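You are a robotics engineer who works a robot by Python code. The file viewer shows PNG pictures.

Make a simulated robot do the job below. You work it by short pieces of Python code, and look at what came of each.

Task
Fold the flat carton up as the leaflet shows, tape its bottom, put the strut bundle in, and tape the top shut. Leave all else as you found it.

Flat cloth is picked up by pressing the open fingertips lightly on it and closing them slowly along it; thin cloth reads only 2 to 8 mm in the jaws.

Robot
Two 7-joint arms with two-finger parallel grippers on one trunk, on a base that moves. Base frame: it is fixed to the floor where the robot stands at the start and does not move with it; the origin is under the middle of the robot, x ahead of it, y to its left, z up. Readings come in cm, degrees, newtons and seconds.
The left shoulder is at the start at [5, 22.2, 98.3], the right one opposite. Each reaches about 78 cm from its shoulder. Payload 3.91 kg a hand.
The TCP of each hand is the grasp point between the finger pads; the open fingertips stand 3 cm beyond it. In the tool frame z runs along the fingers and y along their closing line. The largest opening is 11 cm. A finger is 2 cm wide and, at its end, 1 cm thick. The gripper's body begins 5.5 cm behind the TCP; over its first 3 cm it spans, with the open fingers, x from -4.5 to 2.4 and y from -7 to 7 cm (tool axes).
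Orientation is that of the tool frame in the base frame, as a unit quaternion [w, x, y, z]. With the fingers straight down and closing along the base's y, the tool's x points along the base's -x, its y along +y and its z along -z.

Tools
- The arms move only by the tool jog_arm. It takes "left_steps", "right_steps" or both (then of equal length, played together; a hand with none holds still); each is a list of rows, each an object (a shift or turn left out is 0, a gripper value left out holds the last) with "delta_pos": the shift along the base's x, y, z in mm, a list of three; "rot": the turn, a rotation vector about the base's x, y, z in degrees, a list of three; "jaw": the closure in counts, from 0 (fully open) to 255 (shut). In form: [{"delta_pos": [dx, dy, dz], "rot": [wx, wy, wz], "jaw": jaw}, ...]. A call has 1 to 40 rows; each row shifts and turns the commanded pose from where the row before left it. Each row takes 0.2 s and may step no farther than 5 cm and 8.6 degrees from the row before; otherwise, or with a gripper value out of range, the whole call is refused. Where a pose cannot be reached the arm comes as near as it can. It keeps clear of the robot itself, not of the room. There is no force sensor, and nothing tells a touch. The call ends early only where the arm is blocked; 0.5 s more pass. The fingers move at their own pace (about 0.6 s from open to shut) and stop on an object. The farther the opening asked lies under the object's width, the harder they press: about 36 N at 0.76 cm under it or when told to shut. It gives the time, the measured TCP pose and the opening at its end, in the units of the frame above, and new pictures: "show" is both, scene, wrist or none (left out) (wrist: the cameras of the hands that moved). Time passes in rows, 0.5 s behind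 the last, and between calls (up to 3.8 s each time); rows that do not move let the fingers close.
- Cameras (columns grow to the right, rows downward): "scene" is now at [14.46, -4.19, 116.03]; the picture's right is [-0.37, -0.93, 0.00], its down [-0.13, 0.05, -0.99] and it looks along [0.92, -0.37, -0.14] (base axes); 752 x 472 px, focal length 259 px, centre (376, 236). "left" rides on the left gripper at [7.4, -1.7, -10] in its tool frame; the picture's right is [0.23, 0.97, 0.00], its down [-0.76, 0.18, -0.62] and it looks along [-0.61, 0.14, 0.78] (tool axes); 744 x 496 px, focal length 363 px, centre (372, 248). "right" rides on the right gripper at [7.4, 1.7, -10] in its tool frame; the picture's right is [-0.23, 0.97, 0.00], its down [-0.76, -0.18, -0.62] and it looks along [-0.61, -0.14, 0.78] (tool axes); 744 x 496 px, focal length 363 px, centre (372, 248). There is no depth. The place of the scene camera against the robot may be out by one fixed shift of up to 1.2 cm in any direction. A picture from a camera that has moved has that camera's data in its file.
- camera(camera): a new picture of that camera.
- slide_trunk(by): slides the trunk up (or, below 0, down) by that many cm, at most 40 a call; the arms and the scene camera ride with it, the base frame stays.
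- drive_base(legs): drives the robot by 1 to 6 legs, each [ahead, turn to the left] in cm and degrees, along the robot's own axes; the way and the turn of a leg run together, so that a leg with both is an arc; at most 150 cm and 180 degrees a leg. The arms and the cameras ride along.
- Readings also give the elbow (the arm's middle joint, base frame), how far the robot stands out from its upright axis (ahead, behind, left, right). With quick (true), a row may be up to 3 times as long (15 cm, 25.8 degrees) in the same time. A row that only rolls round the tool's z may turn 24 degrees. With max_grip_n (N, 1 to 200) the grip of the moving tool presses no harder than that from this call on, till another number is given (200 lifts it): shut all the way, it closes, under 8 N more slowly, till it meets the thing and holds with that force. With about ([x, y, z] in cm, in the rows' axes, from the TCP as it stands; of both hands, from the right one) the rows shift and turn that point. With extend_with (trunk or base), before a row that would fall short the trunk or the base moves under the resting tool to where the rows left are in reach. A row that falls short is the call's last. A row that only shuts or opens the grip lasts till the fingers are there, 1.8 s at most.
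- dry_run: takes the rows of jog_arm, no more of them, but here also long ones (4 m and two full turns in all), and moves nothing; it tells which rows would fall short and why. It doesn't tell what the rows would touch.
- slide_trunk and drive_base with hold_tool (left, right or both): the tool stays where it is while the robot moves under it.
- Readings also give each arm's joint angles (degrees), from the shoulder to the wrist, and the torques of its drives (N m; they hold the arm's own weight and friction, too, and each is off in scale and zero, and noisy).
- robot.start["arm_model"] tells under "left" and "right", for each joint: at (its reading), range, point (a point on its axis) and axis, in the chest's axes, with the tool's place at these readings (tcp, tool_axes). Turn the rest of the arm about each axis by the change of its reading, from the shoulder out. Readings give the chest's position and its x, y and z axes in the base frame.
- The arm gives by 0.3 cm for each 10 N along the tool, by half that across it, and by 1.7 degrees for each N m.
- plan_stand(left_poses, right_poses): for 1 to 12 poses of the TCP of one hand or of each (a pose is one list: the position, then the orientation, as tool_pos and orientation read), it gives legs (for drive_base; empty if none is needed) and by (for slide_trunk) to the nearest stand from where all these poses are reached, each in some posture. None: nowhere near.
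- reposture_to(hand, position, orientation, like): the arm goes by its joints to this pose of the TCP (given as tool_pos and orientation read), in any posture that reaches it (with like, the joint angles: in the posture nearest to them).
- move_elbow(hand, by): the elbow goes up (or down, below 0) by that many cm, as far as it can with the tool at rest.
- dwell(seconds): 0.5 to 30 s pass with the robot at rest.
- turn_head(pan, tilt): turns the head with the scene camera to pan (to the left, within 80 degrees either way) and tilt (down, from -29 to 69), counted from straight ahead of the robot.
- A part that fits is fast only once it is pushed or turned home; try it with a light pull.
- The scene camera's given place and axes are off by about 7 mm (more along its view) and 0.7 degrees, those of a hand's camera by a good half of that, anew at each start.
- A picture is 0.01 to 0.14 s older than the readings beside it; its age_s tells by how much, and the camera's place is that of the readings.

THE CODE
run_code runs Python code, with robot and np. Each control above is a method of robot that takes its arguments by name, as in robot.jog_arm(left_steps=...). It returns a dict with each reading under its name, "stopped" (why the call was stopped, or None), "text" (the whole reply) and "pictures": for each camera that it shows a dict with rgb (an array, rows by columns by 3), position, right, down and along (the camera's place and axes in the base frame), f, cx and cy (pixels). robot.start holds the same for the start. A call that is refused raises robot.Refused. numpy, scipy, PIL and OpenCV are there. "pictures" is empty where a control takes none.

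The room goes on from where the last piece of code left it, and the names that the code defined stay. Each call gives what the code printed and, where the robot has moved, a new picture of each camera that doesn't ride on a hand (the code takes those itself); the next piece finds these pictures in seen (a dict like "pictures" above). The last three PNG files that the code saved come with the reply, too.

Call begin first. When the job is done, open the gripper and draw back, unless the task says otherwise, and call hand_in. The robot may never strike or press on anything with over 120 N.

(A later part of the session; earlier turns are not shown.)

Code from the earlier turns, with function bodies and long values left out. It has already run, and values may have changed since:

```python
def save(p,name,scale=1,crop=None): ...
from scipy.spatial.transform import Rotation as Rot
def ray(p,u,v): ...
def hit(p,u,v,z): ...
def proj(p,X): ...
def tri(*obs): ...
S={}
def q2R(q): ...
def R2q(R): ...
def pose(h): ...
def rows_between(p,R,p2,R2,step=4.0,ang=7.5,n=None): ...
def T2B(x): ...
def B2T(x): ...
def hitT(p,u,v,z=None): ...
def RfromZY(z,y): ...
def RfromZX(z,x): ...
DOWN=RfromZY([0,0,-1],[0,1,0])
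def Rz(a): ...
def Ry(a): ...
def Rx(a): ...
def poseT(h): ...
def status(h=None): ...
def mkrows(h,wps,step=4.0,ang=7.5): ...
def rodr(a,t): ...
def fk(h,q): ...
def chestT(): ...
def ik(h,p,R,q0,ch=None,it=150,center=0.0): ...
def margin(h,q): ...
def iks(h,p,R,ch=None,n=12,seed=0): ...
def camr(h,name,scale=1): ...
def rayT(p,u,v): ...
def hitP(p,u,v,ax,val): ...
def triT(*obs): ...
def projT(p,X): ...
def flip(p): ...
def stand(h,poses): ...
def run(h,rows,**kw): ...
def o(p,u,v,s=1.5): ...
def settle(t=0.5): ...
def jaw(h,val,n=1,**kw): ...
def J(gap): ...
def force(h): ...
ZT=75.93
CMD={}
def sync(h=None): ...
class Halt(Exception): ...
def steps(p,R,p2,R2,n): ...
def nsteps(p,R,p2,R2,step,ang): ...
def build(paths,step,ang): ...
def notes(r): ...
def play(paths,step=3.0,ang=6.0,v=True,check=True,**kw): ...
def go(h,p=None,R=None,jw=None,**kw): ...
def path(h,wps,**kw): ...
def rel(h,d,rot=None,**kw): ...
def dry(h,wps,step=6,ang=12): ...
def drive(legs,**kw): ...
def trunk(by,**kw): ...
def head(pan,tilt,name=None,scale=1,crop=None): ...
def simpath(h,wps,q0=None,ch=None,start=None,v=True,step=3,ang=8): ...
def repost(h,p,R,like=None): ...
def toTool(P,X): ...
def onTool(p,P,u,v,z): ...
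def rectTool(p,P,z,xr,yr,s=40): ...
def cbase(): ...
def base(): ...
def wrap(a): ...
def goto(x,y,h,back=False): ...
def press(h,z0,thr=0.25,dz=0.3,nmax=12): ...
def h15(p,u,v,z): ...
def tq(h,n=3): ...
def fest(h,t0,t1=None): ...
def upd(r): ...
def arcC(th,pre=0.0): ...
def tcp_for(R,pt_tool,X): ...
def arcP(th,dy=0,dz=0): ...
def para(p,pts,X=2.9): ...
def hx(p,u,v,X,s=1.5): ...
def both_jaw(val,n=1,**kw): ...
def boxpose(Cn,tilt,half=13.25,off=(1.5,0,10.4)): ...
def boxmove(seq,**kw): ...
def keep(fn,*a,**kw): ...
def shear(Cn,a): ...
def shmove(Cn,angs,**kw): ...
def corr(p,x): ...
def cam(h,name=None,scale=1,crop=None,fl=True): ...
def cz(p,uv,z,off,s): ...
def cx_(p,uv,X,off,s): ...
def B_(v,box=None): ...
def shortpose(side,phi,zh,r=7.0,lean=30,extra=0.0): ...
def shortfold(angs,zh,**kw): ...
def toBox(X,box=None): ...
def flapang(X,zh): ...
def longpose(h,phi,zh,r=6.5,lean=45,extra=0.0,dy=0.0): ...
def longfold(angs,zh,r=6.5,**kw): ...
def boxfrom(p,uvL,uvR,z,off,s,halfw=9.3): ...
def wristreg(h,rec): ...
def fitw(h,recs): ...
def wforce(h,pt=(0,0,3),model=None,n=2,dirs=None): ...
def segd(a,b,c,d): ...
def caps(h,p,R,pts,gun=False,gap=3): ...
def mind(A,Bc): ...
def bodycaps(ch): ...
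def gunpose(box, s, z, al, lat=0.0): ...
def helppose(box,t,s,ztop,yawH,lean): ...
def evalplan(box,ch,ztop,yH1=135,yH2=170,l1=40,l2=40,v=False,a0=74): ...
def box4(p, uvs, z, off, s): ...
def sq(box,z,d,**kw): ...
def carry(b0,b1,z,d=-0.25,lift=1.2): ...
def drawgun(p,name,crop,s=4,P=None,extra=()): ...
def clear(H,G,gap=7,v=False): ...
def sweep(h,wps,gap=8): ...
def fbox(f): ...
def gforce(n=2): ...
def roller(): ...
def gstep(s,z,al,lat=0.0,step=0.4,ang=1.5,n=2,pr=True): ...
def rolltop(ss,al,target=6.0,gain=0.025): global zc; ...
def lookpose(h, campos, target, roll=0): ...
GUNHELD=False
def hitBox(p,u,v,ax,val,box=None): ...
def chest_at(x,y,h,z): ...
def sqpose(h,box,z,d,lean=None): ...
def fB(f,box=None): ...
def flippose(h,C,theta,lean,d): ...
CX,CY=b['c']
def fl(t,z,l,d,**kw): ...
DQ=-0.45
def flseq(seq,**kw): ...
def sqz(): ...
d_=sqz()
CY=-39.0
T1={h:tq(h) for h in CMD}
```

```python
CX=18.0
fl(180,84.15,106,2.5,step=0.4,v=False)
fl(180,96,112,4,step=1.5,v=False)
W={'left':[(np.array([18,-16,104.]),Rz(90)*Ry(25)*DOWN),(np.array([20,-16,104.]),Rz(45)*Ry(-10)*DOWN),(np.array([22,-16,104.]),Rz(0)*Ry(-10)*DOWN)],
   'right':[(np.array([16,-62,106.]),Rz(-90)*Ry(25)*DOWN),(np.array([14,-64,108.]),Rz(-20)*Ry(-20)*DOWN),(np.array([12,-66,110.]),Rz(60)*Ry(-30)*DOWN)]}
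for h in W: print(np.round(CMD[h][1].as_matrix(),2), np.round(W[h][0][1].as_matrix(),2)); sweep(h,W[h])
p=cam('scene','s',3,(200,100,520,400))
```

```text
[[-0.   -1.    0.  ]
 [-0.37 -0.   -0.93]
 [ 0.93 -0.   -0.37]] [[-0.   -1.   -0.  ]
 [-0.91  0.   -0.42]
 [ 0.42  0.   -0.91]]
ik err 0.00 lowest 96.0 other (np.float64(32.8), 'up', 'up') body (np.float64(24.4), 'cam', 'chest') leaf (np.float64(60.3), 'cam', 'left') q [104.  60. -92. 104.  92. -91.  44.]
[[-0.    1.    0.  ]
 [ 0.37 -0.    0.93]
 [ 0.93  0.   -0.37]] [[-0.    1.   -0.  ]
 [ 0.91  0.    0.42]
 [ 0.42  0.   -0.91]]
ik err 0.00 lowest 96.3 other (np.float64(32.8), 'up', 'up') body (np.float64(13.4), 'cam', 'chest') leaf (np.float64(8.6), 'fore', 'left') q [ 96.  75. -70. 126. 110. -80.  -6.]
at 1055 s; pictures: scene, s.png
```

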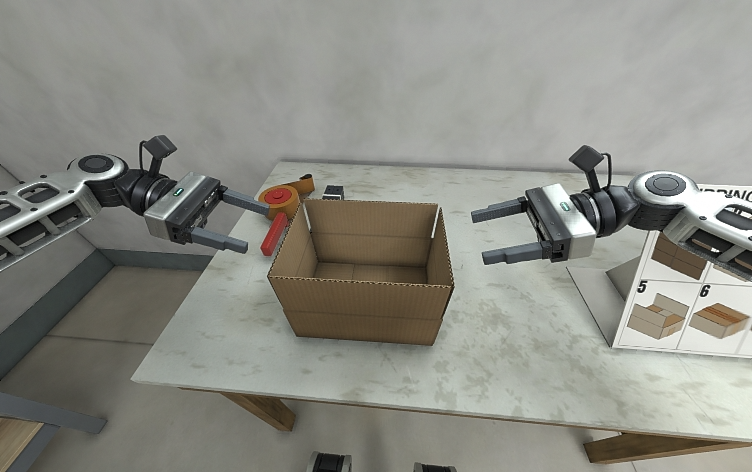

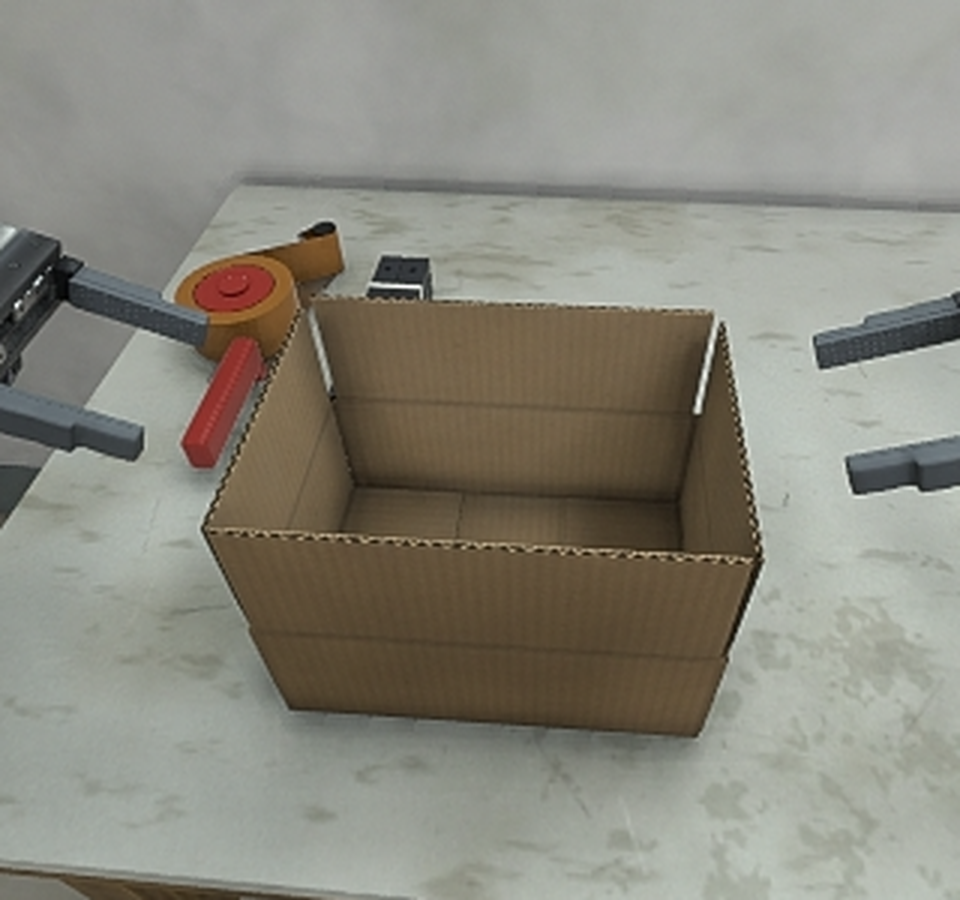

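```python
b=box4(p,[(290,708),(699,737),(699,737),(290,708)],ZT,(200,100),3) if False else None
for uv,z in [((290,708),ZT),((699,737),ZT),((204,528),95.3),((761,560),95.3),((716,316),95.3),((314,297),95.3)]: print(cz(p,uv,z,(200,100),3))
W['left'][2]=(np.array([20,-16,106.]),Rz(-45)*Ry(-25)*DOWN)
W['left'][1]=(np.array([20,-16,105.]),Rz(20)*Ry(-10)*DOWN)
for h in W: sweep(h,W[h])
play(W,step=2,ang=6)
```

```text
[  8.95 -26.05  75.93]
[  9.06 -52.32  75.93]
[  9.15 -26.22  95.3 ]
[  9.29 -52.22  95.3 ]
[ 27.02 -51.82  95.3 ]
[ 27.15 -26.57  95.3 ]
ik err 0.00 lowest 96.0 other (np.float64(32.8), 'up', 'up') body (np.float64(23.3), 'cam', 'chest') leaf (np.float64(61.8), 'body', 'left') q [ 92.  73. -75. 111.  99. -80.  -5.]
ik err 0.00 lowest 96.3 other (np.float64(32.8), 'up', 'up') body (np.float64(13.4), 'cam', 'chest') leaf (np.float64(8.6), 'fore', 'left') q [ 96.  75. -70. 126. 110. -80.  -6.]
left p [ 19.93 -15.95 105.96] z [ 0.3  -0.29 -0.91] y [0.71 0.7  0.  ] gap 7.95 q [77.0, 70.6, -57.4, 111.4, 95.2, -85.9, -4.4] elb [ -7.89   5.44 113.34]
right p [ 12.02 -66.05 110.09] z [ 0.25  0.43 -0.87] y [-0.87  0.5  -0.  ] gap 8.02 q [90.5, 74.9, -63.9, 125.7, 109.5, -81.6, -6.2] elb [-10.23 -94.34 115.61]
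at 1063 s; pictures: scene
```

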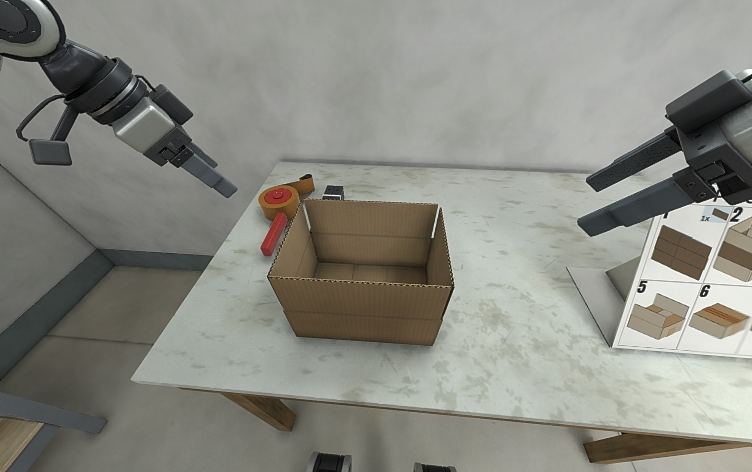

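```python
BOX={'c':np.array([18.15,-39.2]),'yaw':0.2}
drive([[0,-22]])
p=head(20,45,'s',3,(130,100,500,420))
print('old box corners',hitT(p,265,339.3),hitT(p,395,334.3))
trunk(-5)
W={h:[sqpose(h,BOX,103,3.5)+(J(8),),sqpose(h,BOX,83.5,2.5)] for h in CMD}
for h in W: sweep(h,W[h])
```

```text
base T -24.3 -44.1 head -22.3 chest z 114.6
old box corners [ 10.25 -25.18  75.93] [ 10.08 -50.32  75.93]
base T -24.2 -44.0 head -22.3 chest z 110.0
ik err 0.00 lowest 82.3 other (np.float64(32.8), 'up', 'up') body (np.float64(24.4), 'f2', 'chest') leaf (np.float64(49.3), 'f2', 'left') q [  76.  105. -101.  113.  130.  -52.  -84.]
ik err 0.00 lowest 82.3 other (np.float64(17.3), 'f2', 'f2') body (np.float64(18.5), 'body', 'chest') leaf (np.float64(10.6), 'fore', 'left') q [ 63.  19. -69.  79.  99. -74. -63.]
at 1068 s; pictures: scene, s.png
```

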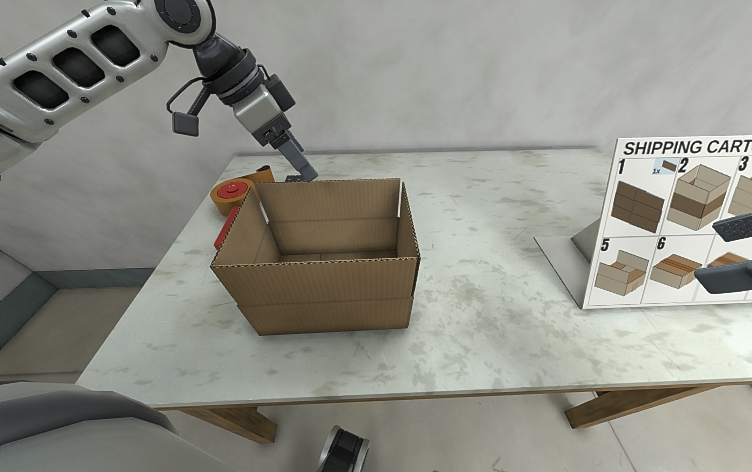

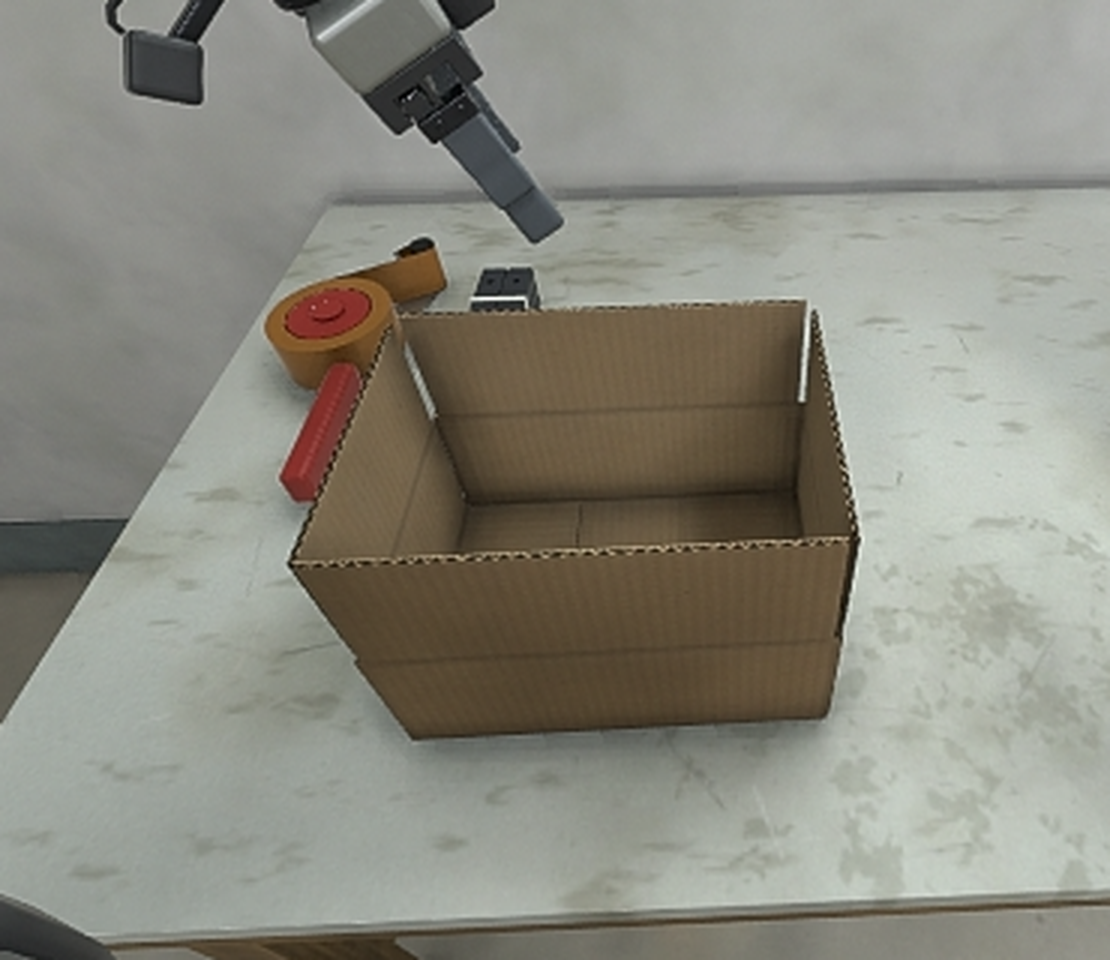

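```python
play(W,step=1.8,ang=5)
sq(BOX,83.5,0.9,step=0.5,v=False)
T1={h:tq(h) for h in CMD}
for d in [0.4,0.1,-0.1,-0.25]:
    sq(BOX,83.5,d,step=0.3,v=False); settle(); F=[fB(fest(h,T1[h])) for h in CMD]
    print(d,F)
    if F[0][1]>8: break
DQ=d
p=cam('scene','s',2)
```

```text
left p [ 18.03 -20.8   85.11] z [ 0.   -0.67 -0.74] y [ 1.  0. -0.] gap 7.95 q [64.7, 105.3, -91.0, 113.2, 133.7, -50.5, -85.8] elb [ -4.99   3.7  111.95]
right p [ 18.3  -57.48  85.32] z [-0.    0.67 -0.74] y [-1. -0.  0.] gap 8.02 q [67.9, 20.6, -75.7, 79.3, 105.3, -70.0, -62.7] elb [ -6.52 -84.63  99.1 ]
0.4 [array([ 0.1, -0.6, -0.3]), array([ 0.1,  0.3, -0.1])]
0.1 [array([-0.3,  0.4,  0.8]), array([ 0. , -0. ,  0.1])]
-0.1 [array([-0.4,  4.7,  0.5]), array([-0.6, -3.6,  0.6])]
-0.25 [array([-0.3,  6.6,  0. ]), array([-1.3, -6.7,  1. ])]
at 1083 s; pictures: scene, s.png
```

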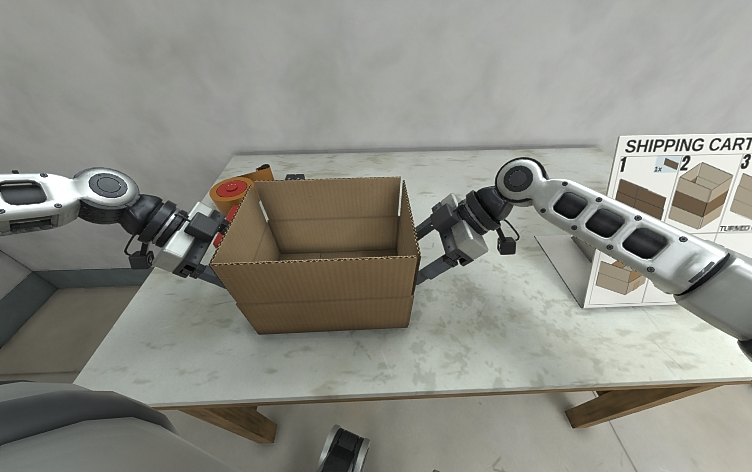

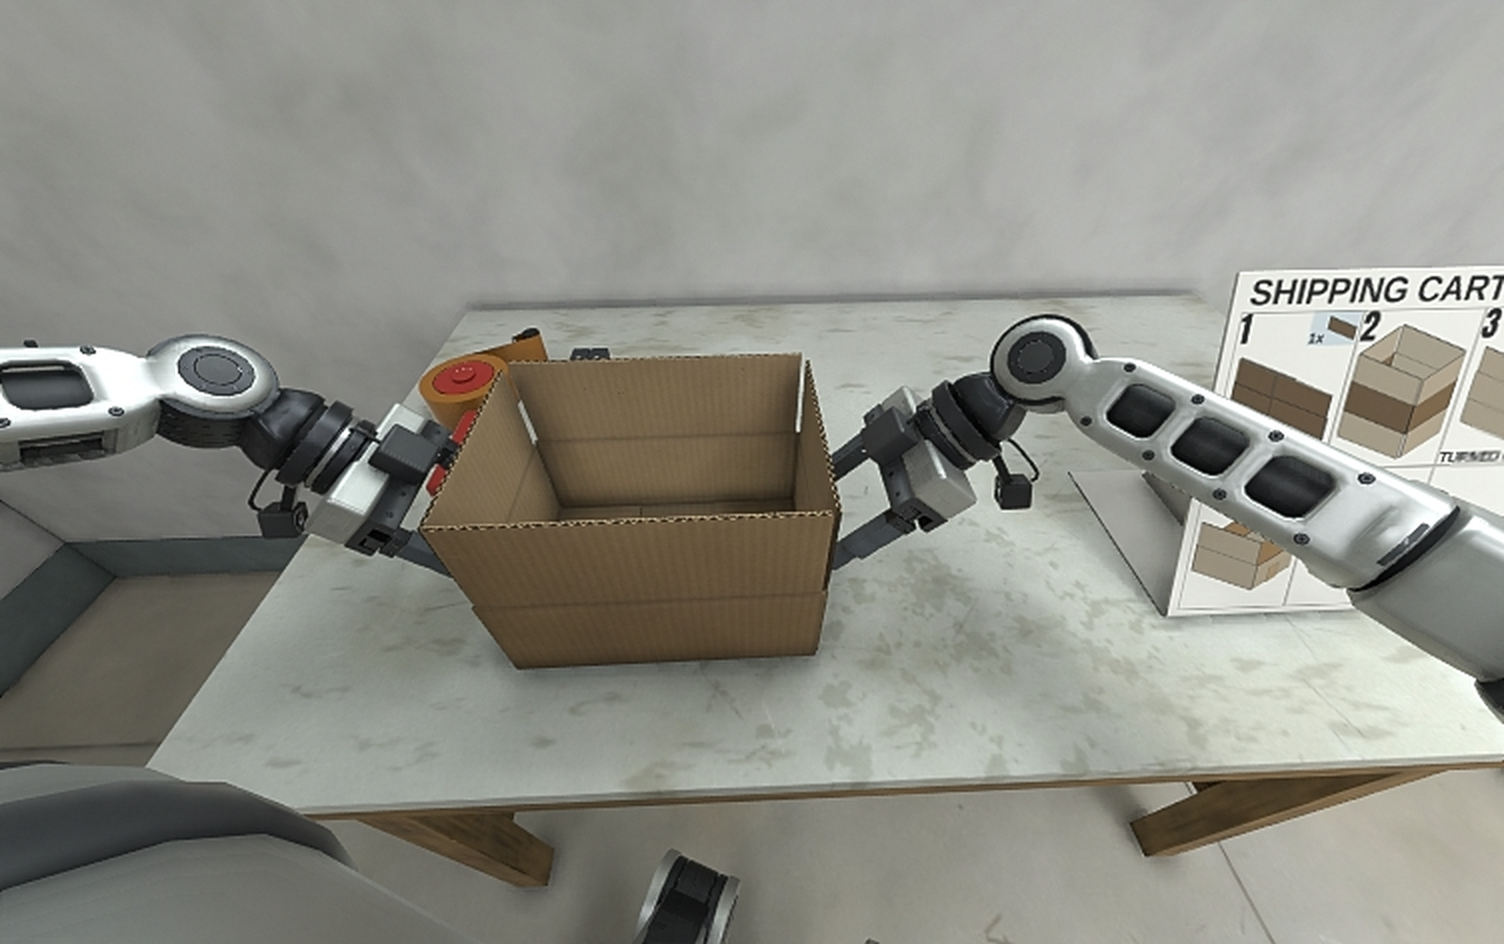

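```python
B2={'c':np.array([22.0,-45.2]),'yaw':-48.0}
bs=[{'c':np.array([18.15,-42.]),'yaw':0.2}]+[{'c':np.array([18.15,-42.])+(B2['c']-[18.15,-42.])*i/12,'yaw':0.2-48.2*i/12} for i in range(1,13)]
DQ=-0.35
P={h:[sqpose(h,BOX,83.5,DQ),sqpose(h,BOX,85.5,DQ)]+[sqpose(h,b,85.5,DQ) for b in bs] for h in CMD}
for h in P: sweep(h,P[h])
play(P,step=0.8,ang=2.1); settle()
T1={h:tq(h) for h in CMD}
for z in (84.2,83.9,83.7,83.5,83.3):
    sq(B2,z,DQ,step=0.4,v=False); settle(); F=[fB(fest(h,T1[h]),B2) for h in CMD]; print(z,F)
    if F[0][2]+F[1][2]>2.5: break
BOX=B2
sq(BOX,z,2.0,step=0.4,v=False)
p=cam('scene','s',2)
```

```text
ik err 0.00 lowest 82.3 other (np.float64(16.9), 'f1', 'f2') body (np.float64(24.2), 'body', 'chest') leaf (np.float64(47.3), 'f1', 'left') q [  72.   44.  -70.   49.  115. -102. -109.]
ik err 0.00 lowest 82.3 other (np.float64(24.8), 'f1', 'f2') body (np.float64(13.4), 'fore', 'chest') leaf (np.float64(11.1), 'fore', 'left') q [ 55.  34. -72. 126.  50. -64.  22.]
left p [ 33.96 -34.21  87.32] z [-0.49 -0.45 -0.75] y [ 0.67 -0.74  0.  ] gap 7.95 q [77.9, 45.3, -82.9, 48.5, 122.8, -99.4, -111.8] elb [ 16.32 -15.39 105.48]
right p [ 10.21 -55.78  87.03] z [ 0.49  0.44 -0.75] y [-0.67  0.74  0.  ] gap 8.02 q [63.5, 35.2, -80.9, 125.9, 50.9, -59.3, 27.4] elb [-12.73 -89.62  98.4 ]
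84.2 [array([0.1, 1.6, 0.6]), array([ 0.3,  1. , -0.1])]
83.9 [array([ 0.2, -0.1,  0.9]), array([ 0.4,  0.8, -0.1])]
83.7 [array([ 0.3, -0.7,  0.4]), array([ 0.3,  2.8, -0.2])]
83.5 [array([ 0.3, -0.4,  0.2]), array([ 0.6,  0.7, -0.1])]
83.3 [array([0.6, 0.1, 0.9]), array([ 0.5,  0.6, -0.1])]
at 1101 s; pictures: scene, s.png
```

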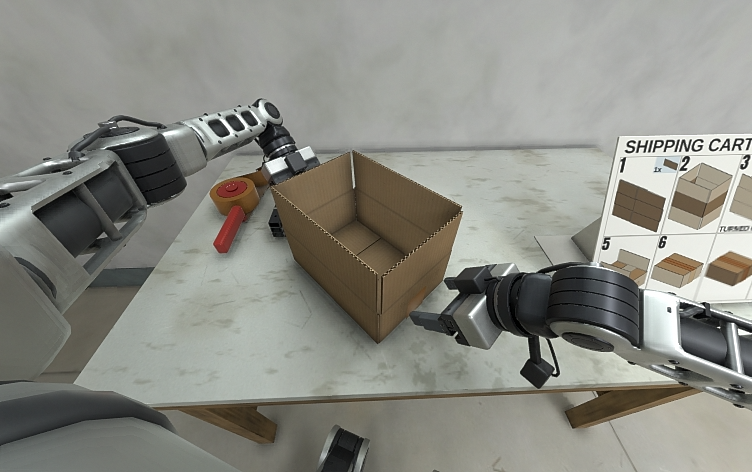

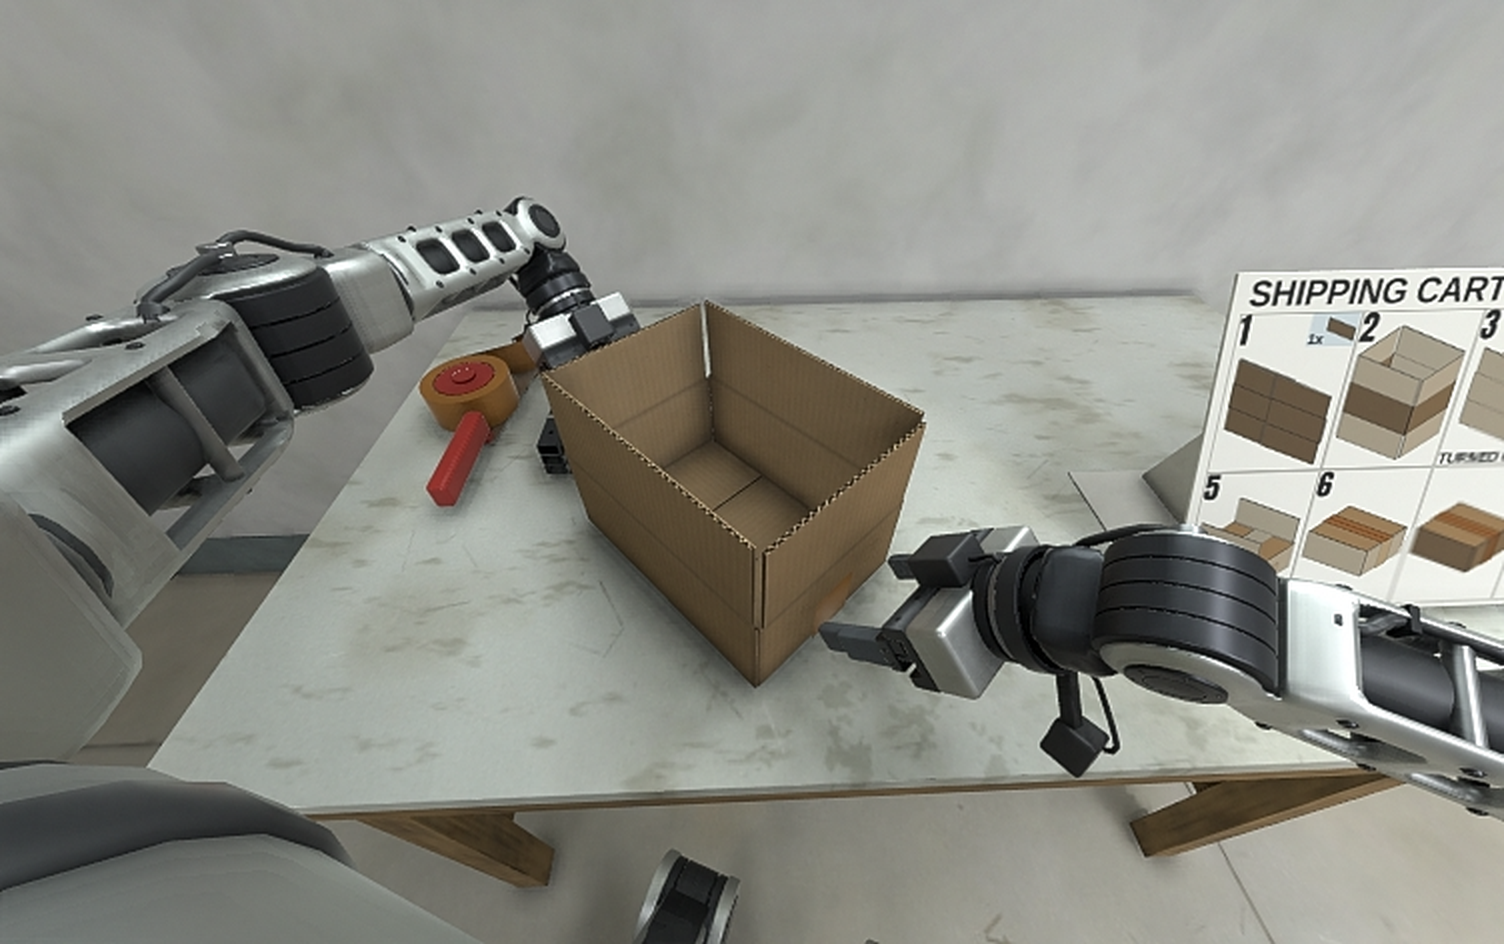

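```python
b=box4(p,[(540,372),(760,552),(926,420),(705,299)],95.3,(0,0),2)
print(toBox(cz(p,(756,686),ZT,(0,0),2),b),toBox(cz(p,(589,520),ZT,(0,0),2),b))
BOX=b
W={'left':[sqpose('left',BOX,98,3.5,35),(np.array([40,-26,101.]),Rz(-60)*Ry(-12)*DOWN),(np.array([42,-25.6,95.]),DOWN)],
   'right':[sqpose('right',BOX,98,4,42),sqpose('right',BOX,102,7,42),sqpose('right',BOX,104,8,42)]}
def boxcaps(box,z=95.4):
    c=[B_([t,s,z],box) for t,s in [(-9.3,-13.3),(-9.3,13.3),(9.3,13.3),(9.3,-13.3)]]
    D={'e%d'%i:(c[i],c[(i+1)%4],0.2) for i in range(4)}
    D.update({'v%d'%i:(c[i],c[i]-[0,0,z-ZT],0.2) for i in range(4)}); return D
def sweepbox(h,wps,z=95.4):
    e,out=simpath(h,wps,v=False); c,Rc=chestT(); lo=[]
    for q,er,pp in out:
        x,M,_,_=fk(h,q); A=caps(h,Rc@x+c,Rot.from_matrix(Rc@M),pp,gun=(h=='left' and GUNHELD),gap=S[h+'_finger_gap']); lo.append(mind(A,boxcaps(BOX,z)))
    print('box clearance',min(lo),'end',lo[-1])
for h in W: sweep(h,W[h]); sweepbox(h,W[h])
sweepbox('left',W['left']+[(np.array([43.1,-25.6,79.5]),DOWN)]); sweep('left',W['left']+[(np.array([43.1,-25.6,79.5]),DOWN)])
```

```text
[ 22.04 -44.97  95.3 ] yaw -48.8 -48.4  L 26.23 W 17.92
[ -8.86 -12.94  75.93] [-9.45 13.06 75.93]
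ik err 0.00 lowest 84.6 other (np.float64(29.1), 'up', 'body') body (np.float64(25.8), 'fore', 'chest') leaf (np.float64(48.8), 'f1', 'left') q [ 96.  50. -91.  57.  91. -95.  29.]
box clearance (np.float64(3.1), 'f1', 'e1') end (np.float64(9.6), 'cam', 'e1')
ik err 0.00 lowest 85.0 other (np.float64(25.6), 'body', 'up') body (np.float64(10.2), 'body', 'chest') leaf (np.float64(20.7), 'body', 'left') q [ 93.  50. -67. 138.  91. -68.  29.]
box clearance (np.float64(3.5), 'f1', 'e3') end (np.float64(11.3), 'f1', 'e3')
box clearance (np.float64(3.1), 'f1', 'e1') end (np.float64(5.8), 'fore', 'e0')
ik err 0.00 lowest 76.2 other (np.float64(29.1), 'up', 'body') body (np.float64(25.8), 'fore', 'chest') leaf (np.float64(48.8), 'f1', 'left') q [ 73.  44. -79.  46.  82. -81.  24.]
at 1101 s; pictures: none, as the robot has not moved
```

```python
play(W,step=1.8,ang=5)
pl_=cam('left','l',1.5); p=cam('scene','s',3,(170,80,500,380))
```

```text
left p [ 41.9  -25.4   95.04] z [-0.  0. -1.] y [-0.  1.  0.] gap 7.95 q [97.9, 50.2, -96.6, 57.3, 94.5, -92.4, 29.2] elb [ 15.78 -12.94 112.69]
right p [  4.04 -60.83 105.67] z [ 0.5   0.45 -0.74] y [-0.66  0.75  0.  ] gap 8.02 q [84.9, 47.5, -59.5, 138.0, 88.2, -72.9, 28.8] elb [-15.87 -93.89 109.42]
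at 1109 s; pictures: scene, l.png, s.png
```

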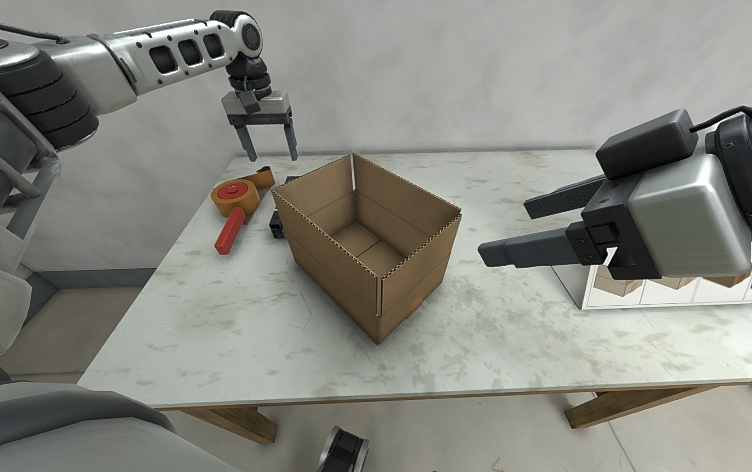

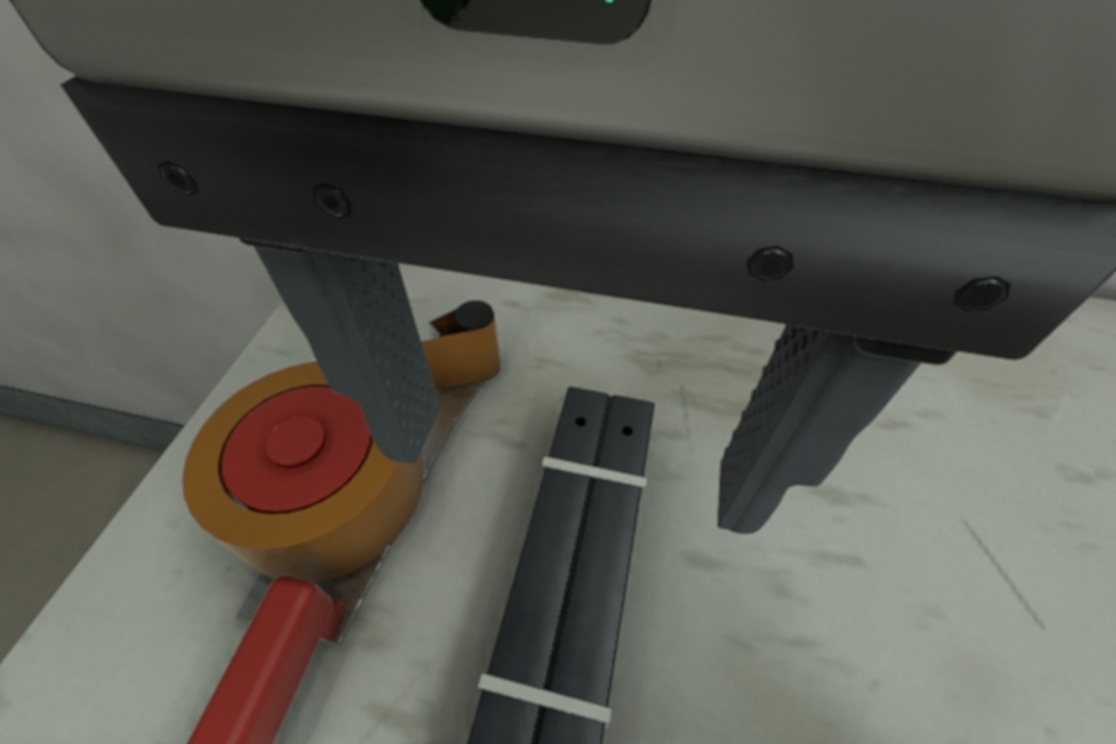

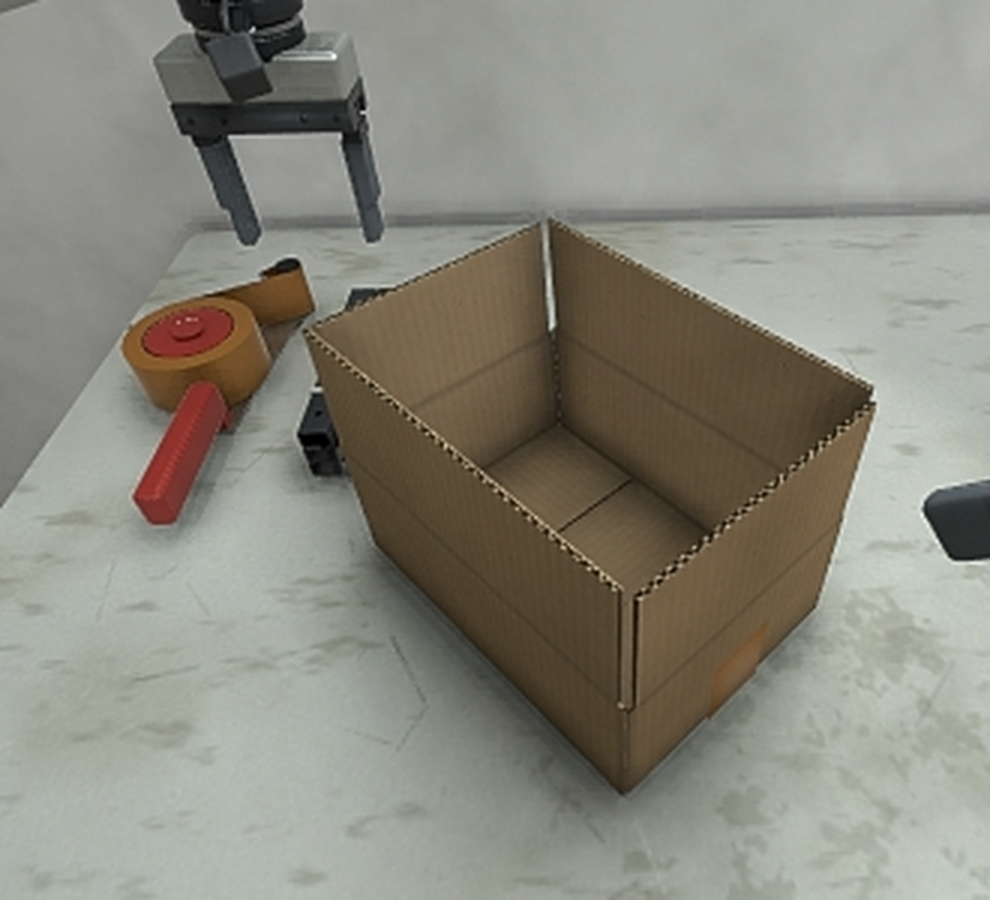

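```python
Q=np.array([h15(pl_,*uv,80.75) for uv in [(544,461),(646,483),(610,716),(481,682)]]); print(Q, Q.mean(0))
print(h15(pl_,569,388,80.7),h15(pl_,655,403,80.7))
a=(Q[0]+Q[1]-Q[2]-Q[3]); yb=np.degrees(np.arctan2(a[1],a[0])); print(yb)
BC=Q.mean(0)
go('left',[BC[0],BC[1],86],Rz(yb)*DOWN,step=1.5,v=False)
go('left',[BC[0],BC[1],80.0],Rz(yb)*DOWN,step=1.0); settle()
pl_=cam('left','l',1.5)
```

```text
[[ 47.77 -23.29  80.75]
 [ 47.71 -28.47  80.75]
 [ 37.7  -28.39  80.75]
 [ 37.67 -23.26  80.75]] [ 42.71 -25.85  80.75]
[ 52.58 -23.53  80.7 ] [ 52.64 -28.33  80.7 ]
-0.31932471052778544
left p [ 42.75 -25.53  79.92] z [-0.  0. -1.] y [0. 1. 0.] gap 7.95 q [83.0, 45.1, -100.9, 48.6, 96.9, -74.9, 25.2] elb [ 16.51 -15.35 106.07]
at 1113 s; pictures: scene, l.png
```

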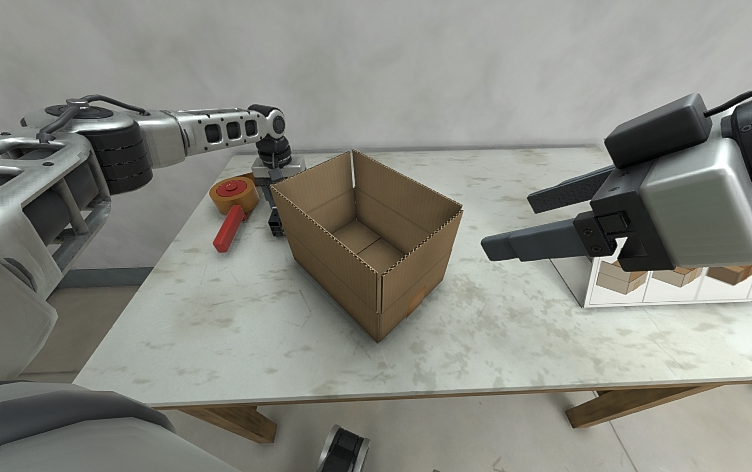

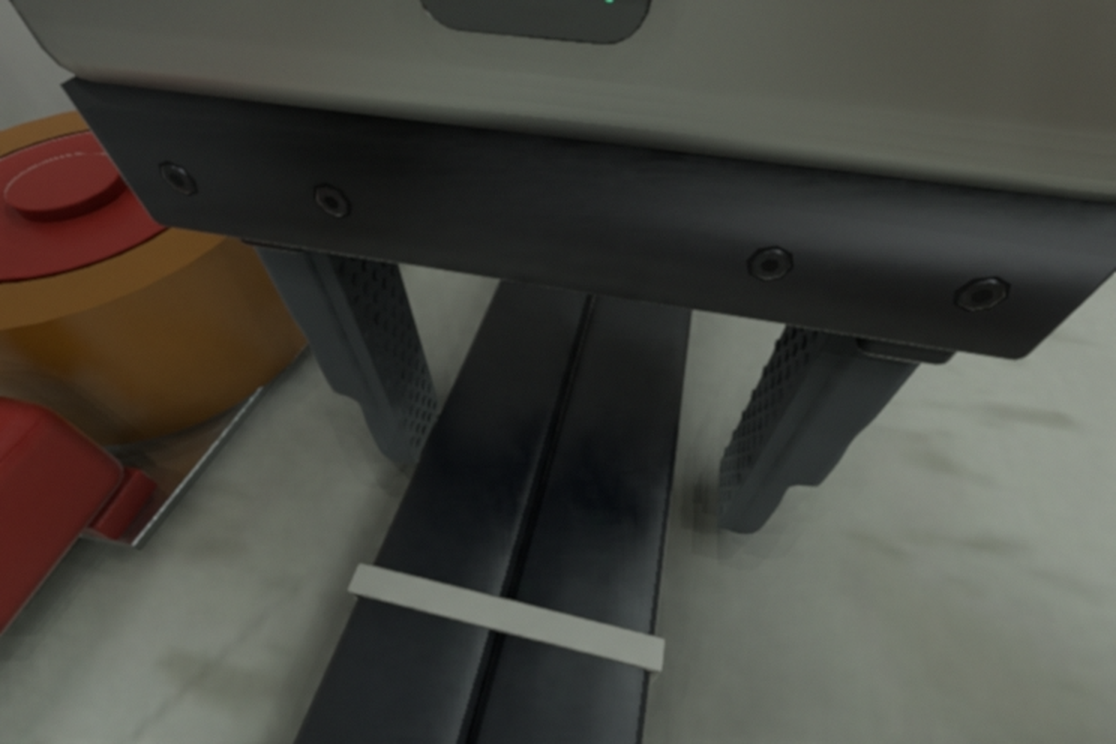

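```python
go('left',[BC[0],BC[1]+0.2,79.6],Rz(yb)*DOWN,step=0.5,v=False)
t0=tq('left',2)
print('gap',jaw('left',255)); settle(); GB=poseT('left')
go('left',[BC[0],BC[1]+0.2,84],Rz(yb)*DOWN,step=0.8,v=False); settle(); print(S['left_finger_gap'], fest('left',t0))
W=[(np.array([40,-26,102.]),Rz(yb)*DOWN),(np.r_[BOX['c'],102.],Rz(BOX['yaw']+90)*DOWN),(np.r_[BOX['c'],81.],Rz(BOX['yaw']+90)*DOWN)]
sweep('left',W); sweepbox('left',W); simpath('left',W)
play({'left':W[:1]},step=1.5)
pl_=cam('left','l',1.5)
```

```text
gap 5.0
5.0 [-0.22  0.2  -6.69]
ik err 0.00 lowest 77.7 other (np.float64(11.1), 'cam', 'f2') body (np.float64(23.7), 'fore', 'chest') leaf (np.float64(30.9), 'cam', 'left') q [ 78.  42. -92. 103.  79. -82. 125.]
box clearance (np.float64(1.0), 'body', 'e0') end (np.float64(1.2), 'fore', 'e0')
[ 40. -26. 102.] err 0.00 [ 107.   51.  -96.   61.   96. -101.   32.] elb [ 15. -13. 115.]
[ 22.04 -44.97 102.  ] err 0.00 [114.  41. -99. 101. 109. -93. 122.] elb [ 16. -17. 119.]
[ 22.04 -44.97  81.  ] err 0.00 [ 78.  42. -92. 103.  79. -82. 125.] elb [ 17. -17. 104.]
left p [ 40.01 -25.94 101.86] z [-0. -0. -1.] y [ 0.  1. -0.] gap 5.0 q [105.5, 51.3, -94.3, 61.3, 94.8, -101.5, 32.2] elb [ 14.95 -12.14 115.32]
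at 1121 s; pictures: scene, l.png
```

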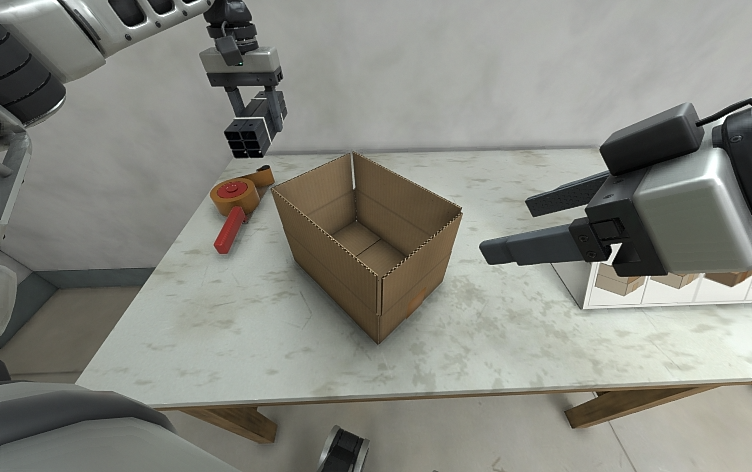

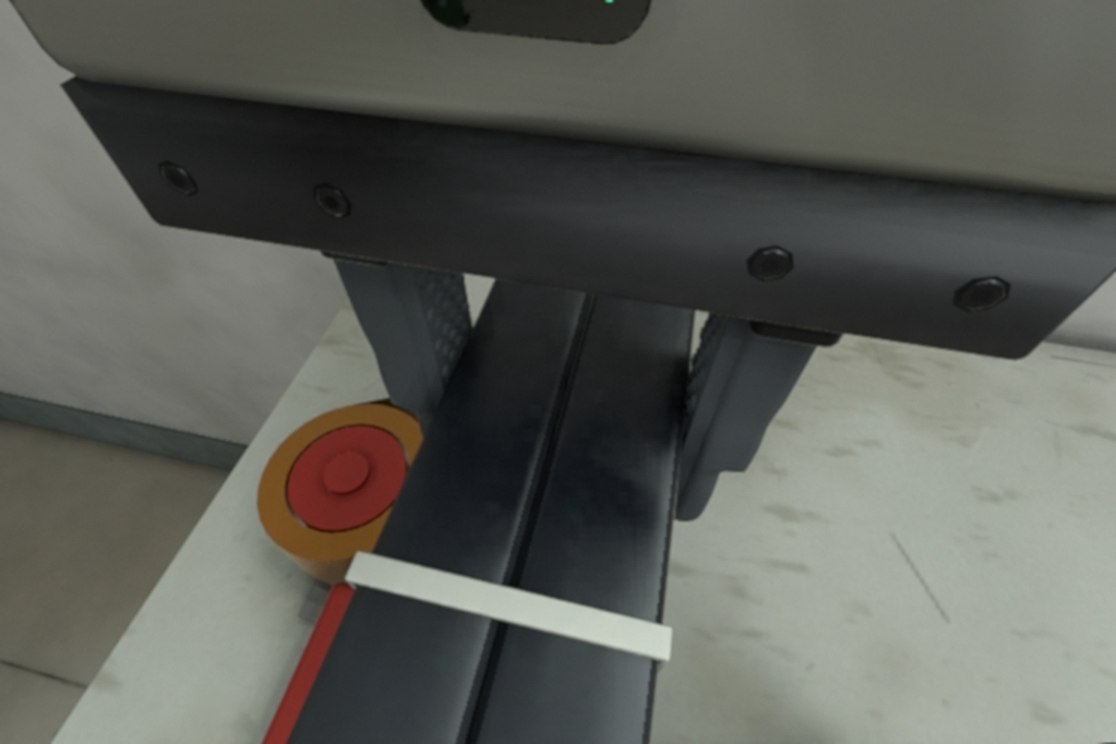

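```python
trunk(5)
play({'left':W[1:2]},step=1.5,ang=4)
sweepbox('left',W[2:]); simpath('left',W[2:])
pl_=cam('left','l',1.5); p=cam('scene','s',2)
```

```text
base T -24.2 -44.0 head -22.3 chest z 114.7
left p [ 21.95 -44.82 101.9 ] z [-0.  0. -1.] y [-0.66  0.75  0.  ] gap 5.0 q [101.9, 42.9, -93.8, 104.6, 99.5, -92.0, 124.8] elb [ 16.86 -16.53 119.57]
box clearance (np.float64(1.0), 'body', 'e0') end (np.float64(1.5), 'fore', 'e0')
[ 22.04 -44.97  81.  ] err 0.00 [ 67.  40. -88.  98.  70. -80. 123.] elb [ 16. -17. 106.]
at 1127 s; pictures: scene, l.png, s.png
```

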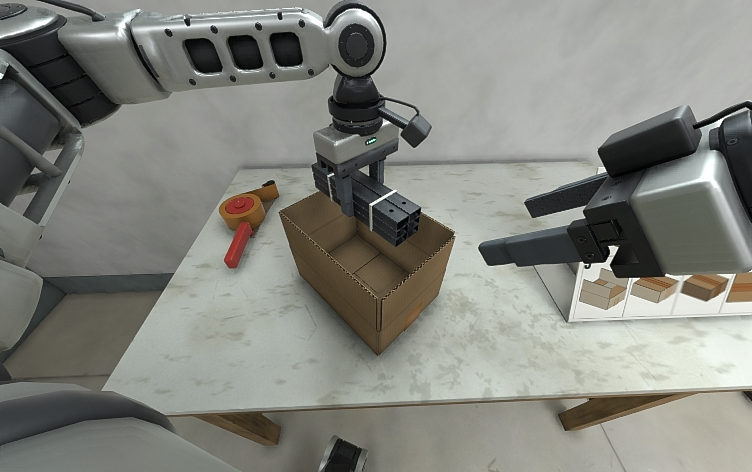

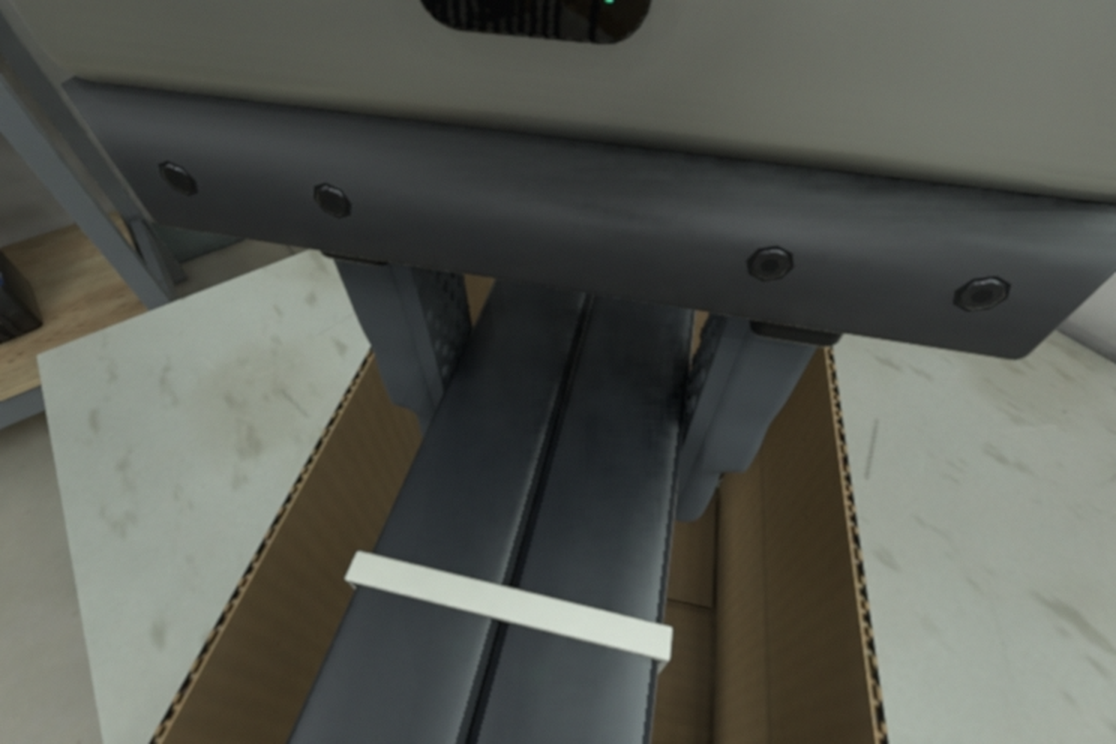

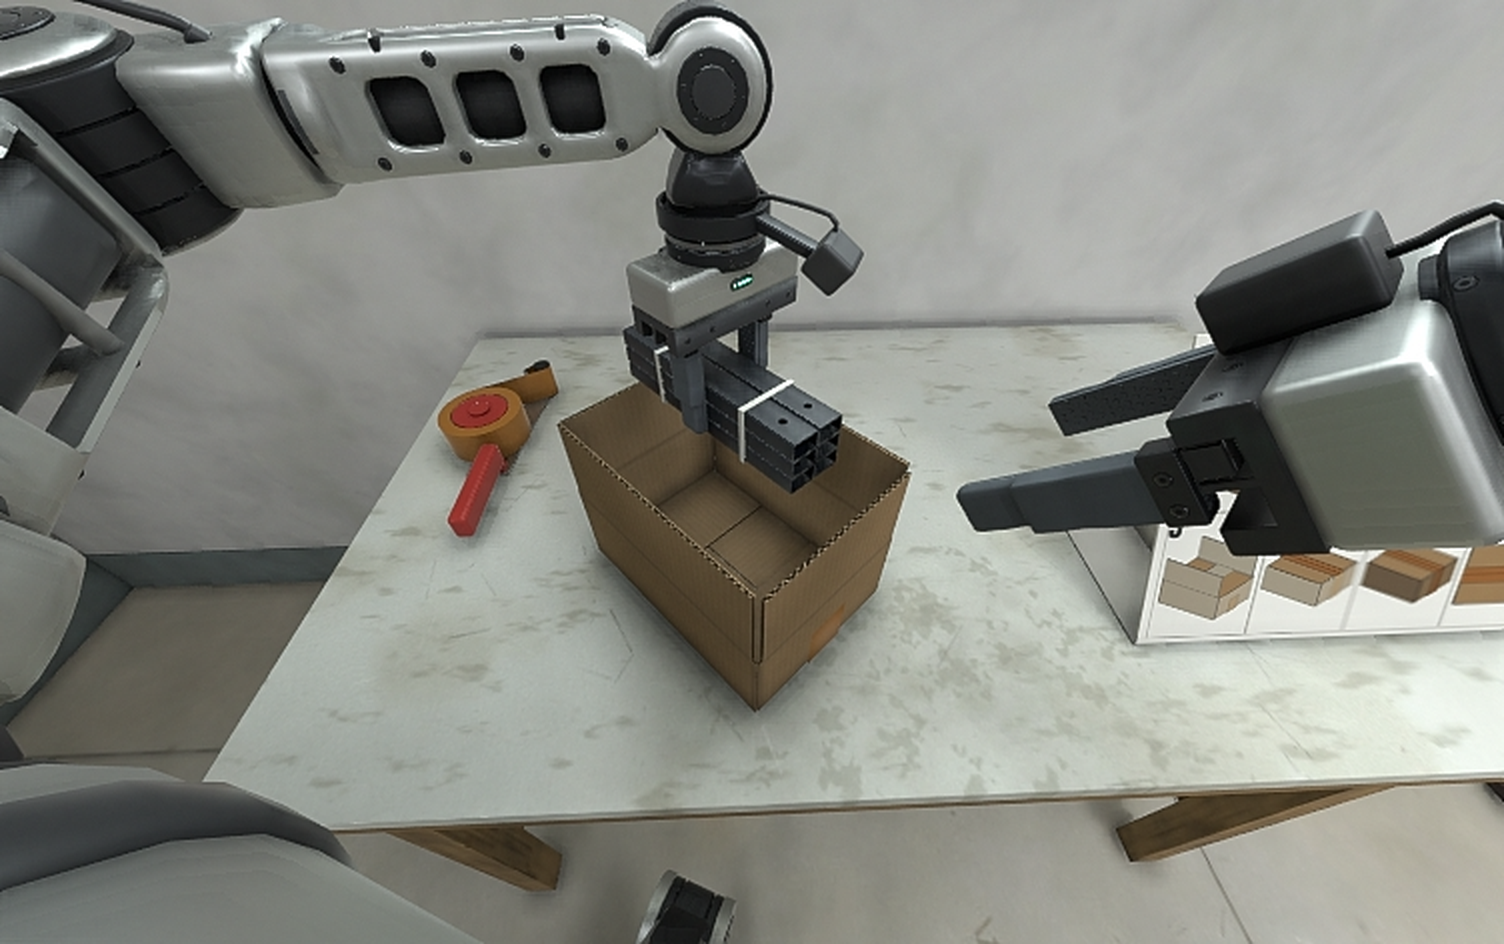

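```python
Rb=Rz(BOX['yaw']+90)*DOWN
go('left',np.r_[BOX['c'],92.],Rb,step=1.2,v=False); t0=tq('left',2)
go('left',np.r_[BOX['c'],84.],Rb,step=1.0); p=cam('scene','s0',2); print(fest('left',t0))
go('left',np.r_[BOX['c'],82.],Rb,step=0.7,v=False); t0=tq('left',2)
for z in (81.4,81.0,80.7,80.5,80.3,80.1,79.9):
    go('left',np.r_[BOX['c'],z],Rb,step=0.4,v=False); settle(); f=fest('left',t0); print(z,poseT('left')[0],np.round(f,1))
    if f[2]>6: break
p=cam('scene','s',2); pl_=cam('left','l',1.5)
```

```text
left p [ 21.87 -44.82  84.  ] z [-0.  0. -1.] y [-0.66  0.75  0.  ] gap 5.0 q [81.9, 40.5, -103.4, 100.6, 80.2, -72.9, 125.4] elb [ 17.42 -18.   111.8 ]
[-0.09  0.19  0.45]
81.4 [ 21.96 -45.    81.45] [ 0.3 -0.1 -1. ]
81.0 [ 21.78 -45.03  81.04] [ 0.3  0.3 -0.7]
80.7 [ 21.96 -45.03  80.75] [ 0.4  0.2 -0.4]
80.5 [ 21.91 -45.1   80.55] [ 0.4  0.  -0.9]
80.3 [ 21.9 -45.1  80.4] [ 1.8 -0.1  2.1]
80.1 [ 21.89 -45.1   80.4 ] [0.1 0.8 7.7]
at 1141 s; pictures: scene, s0.png, s.png, l.png
```

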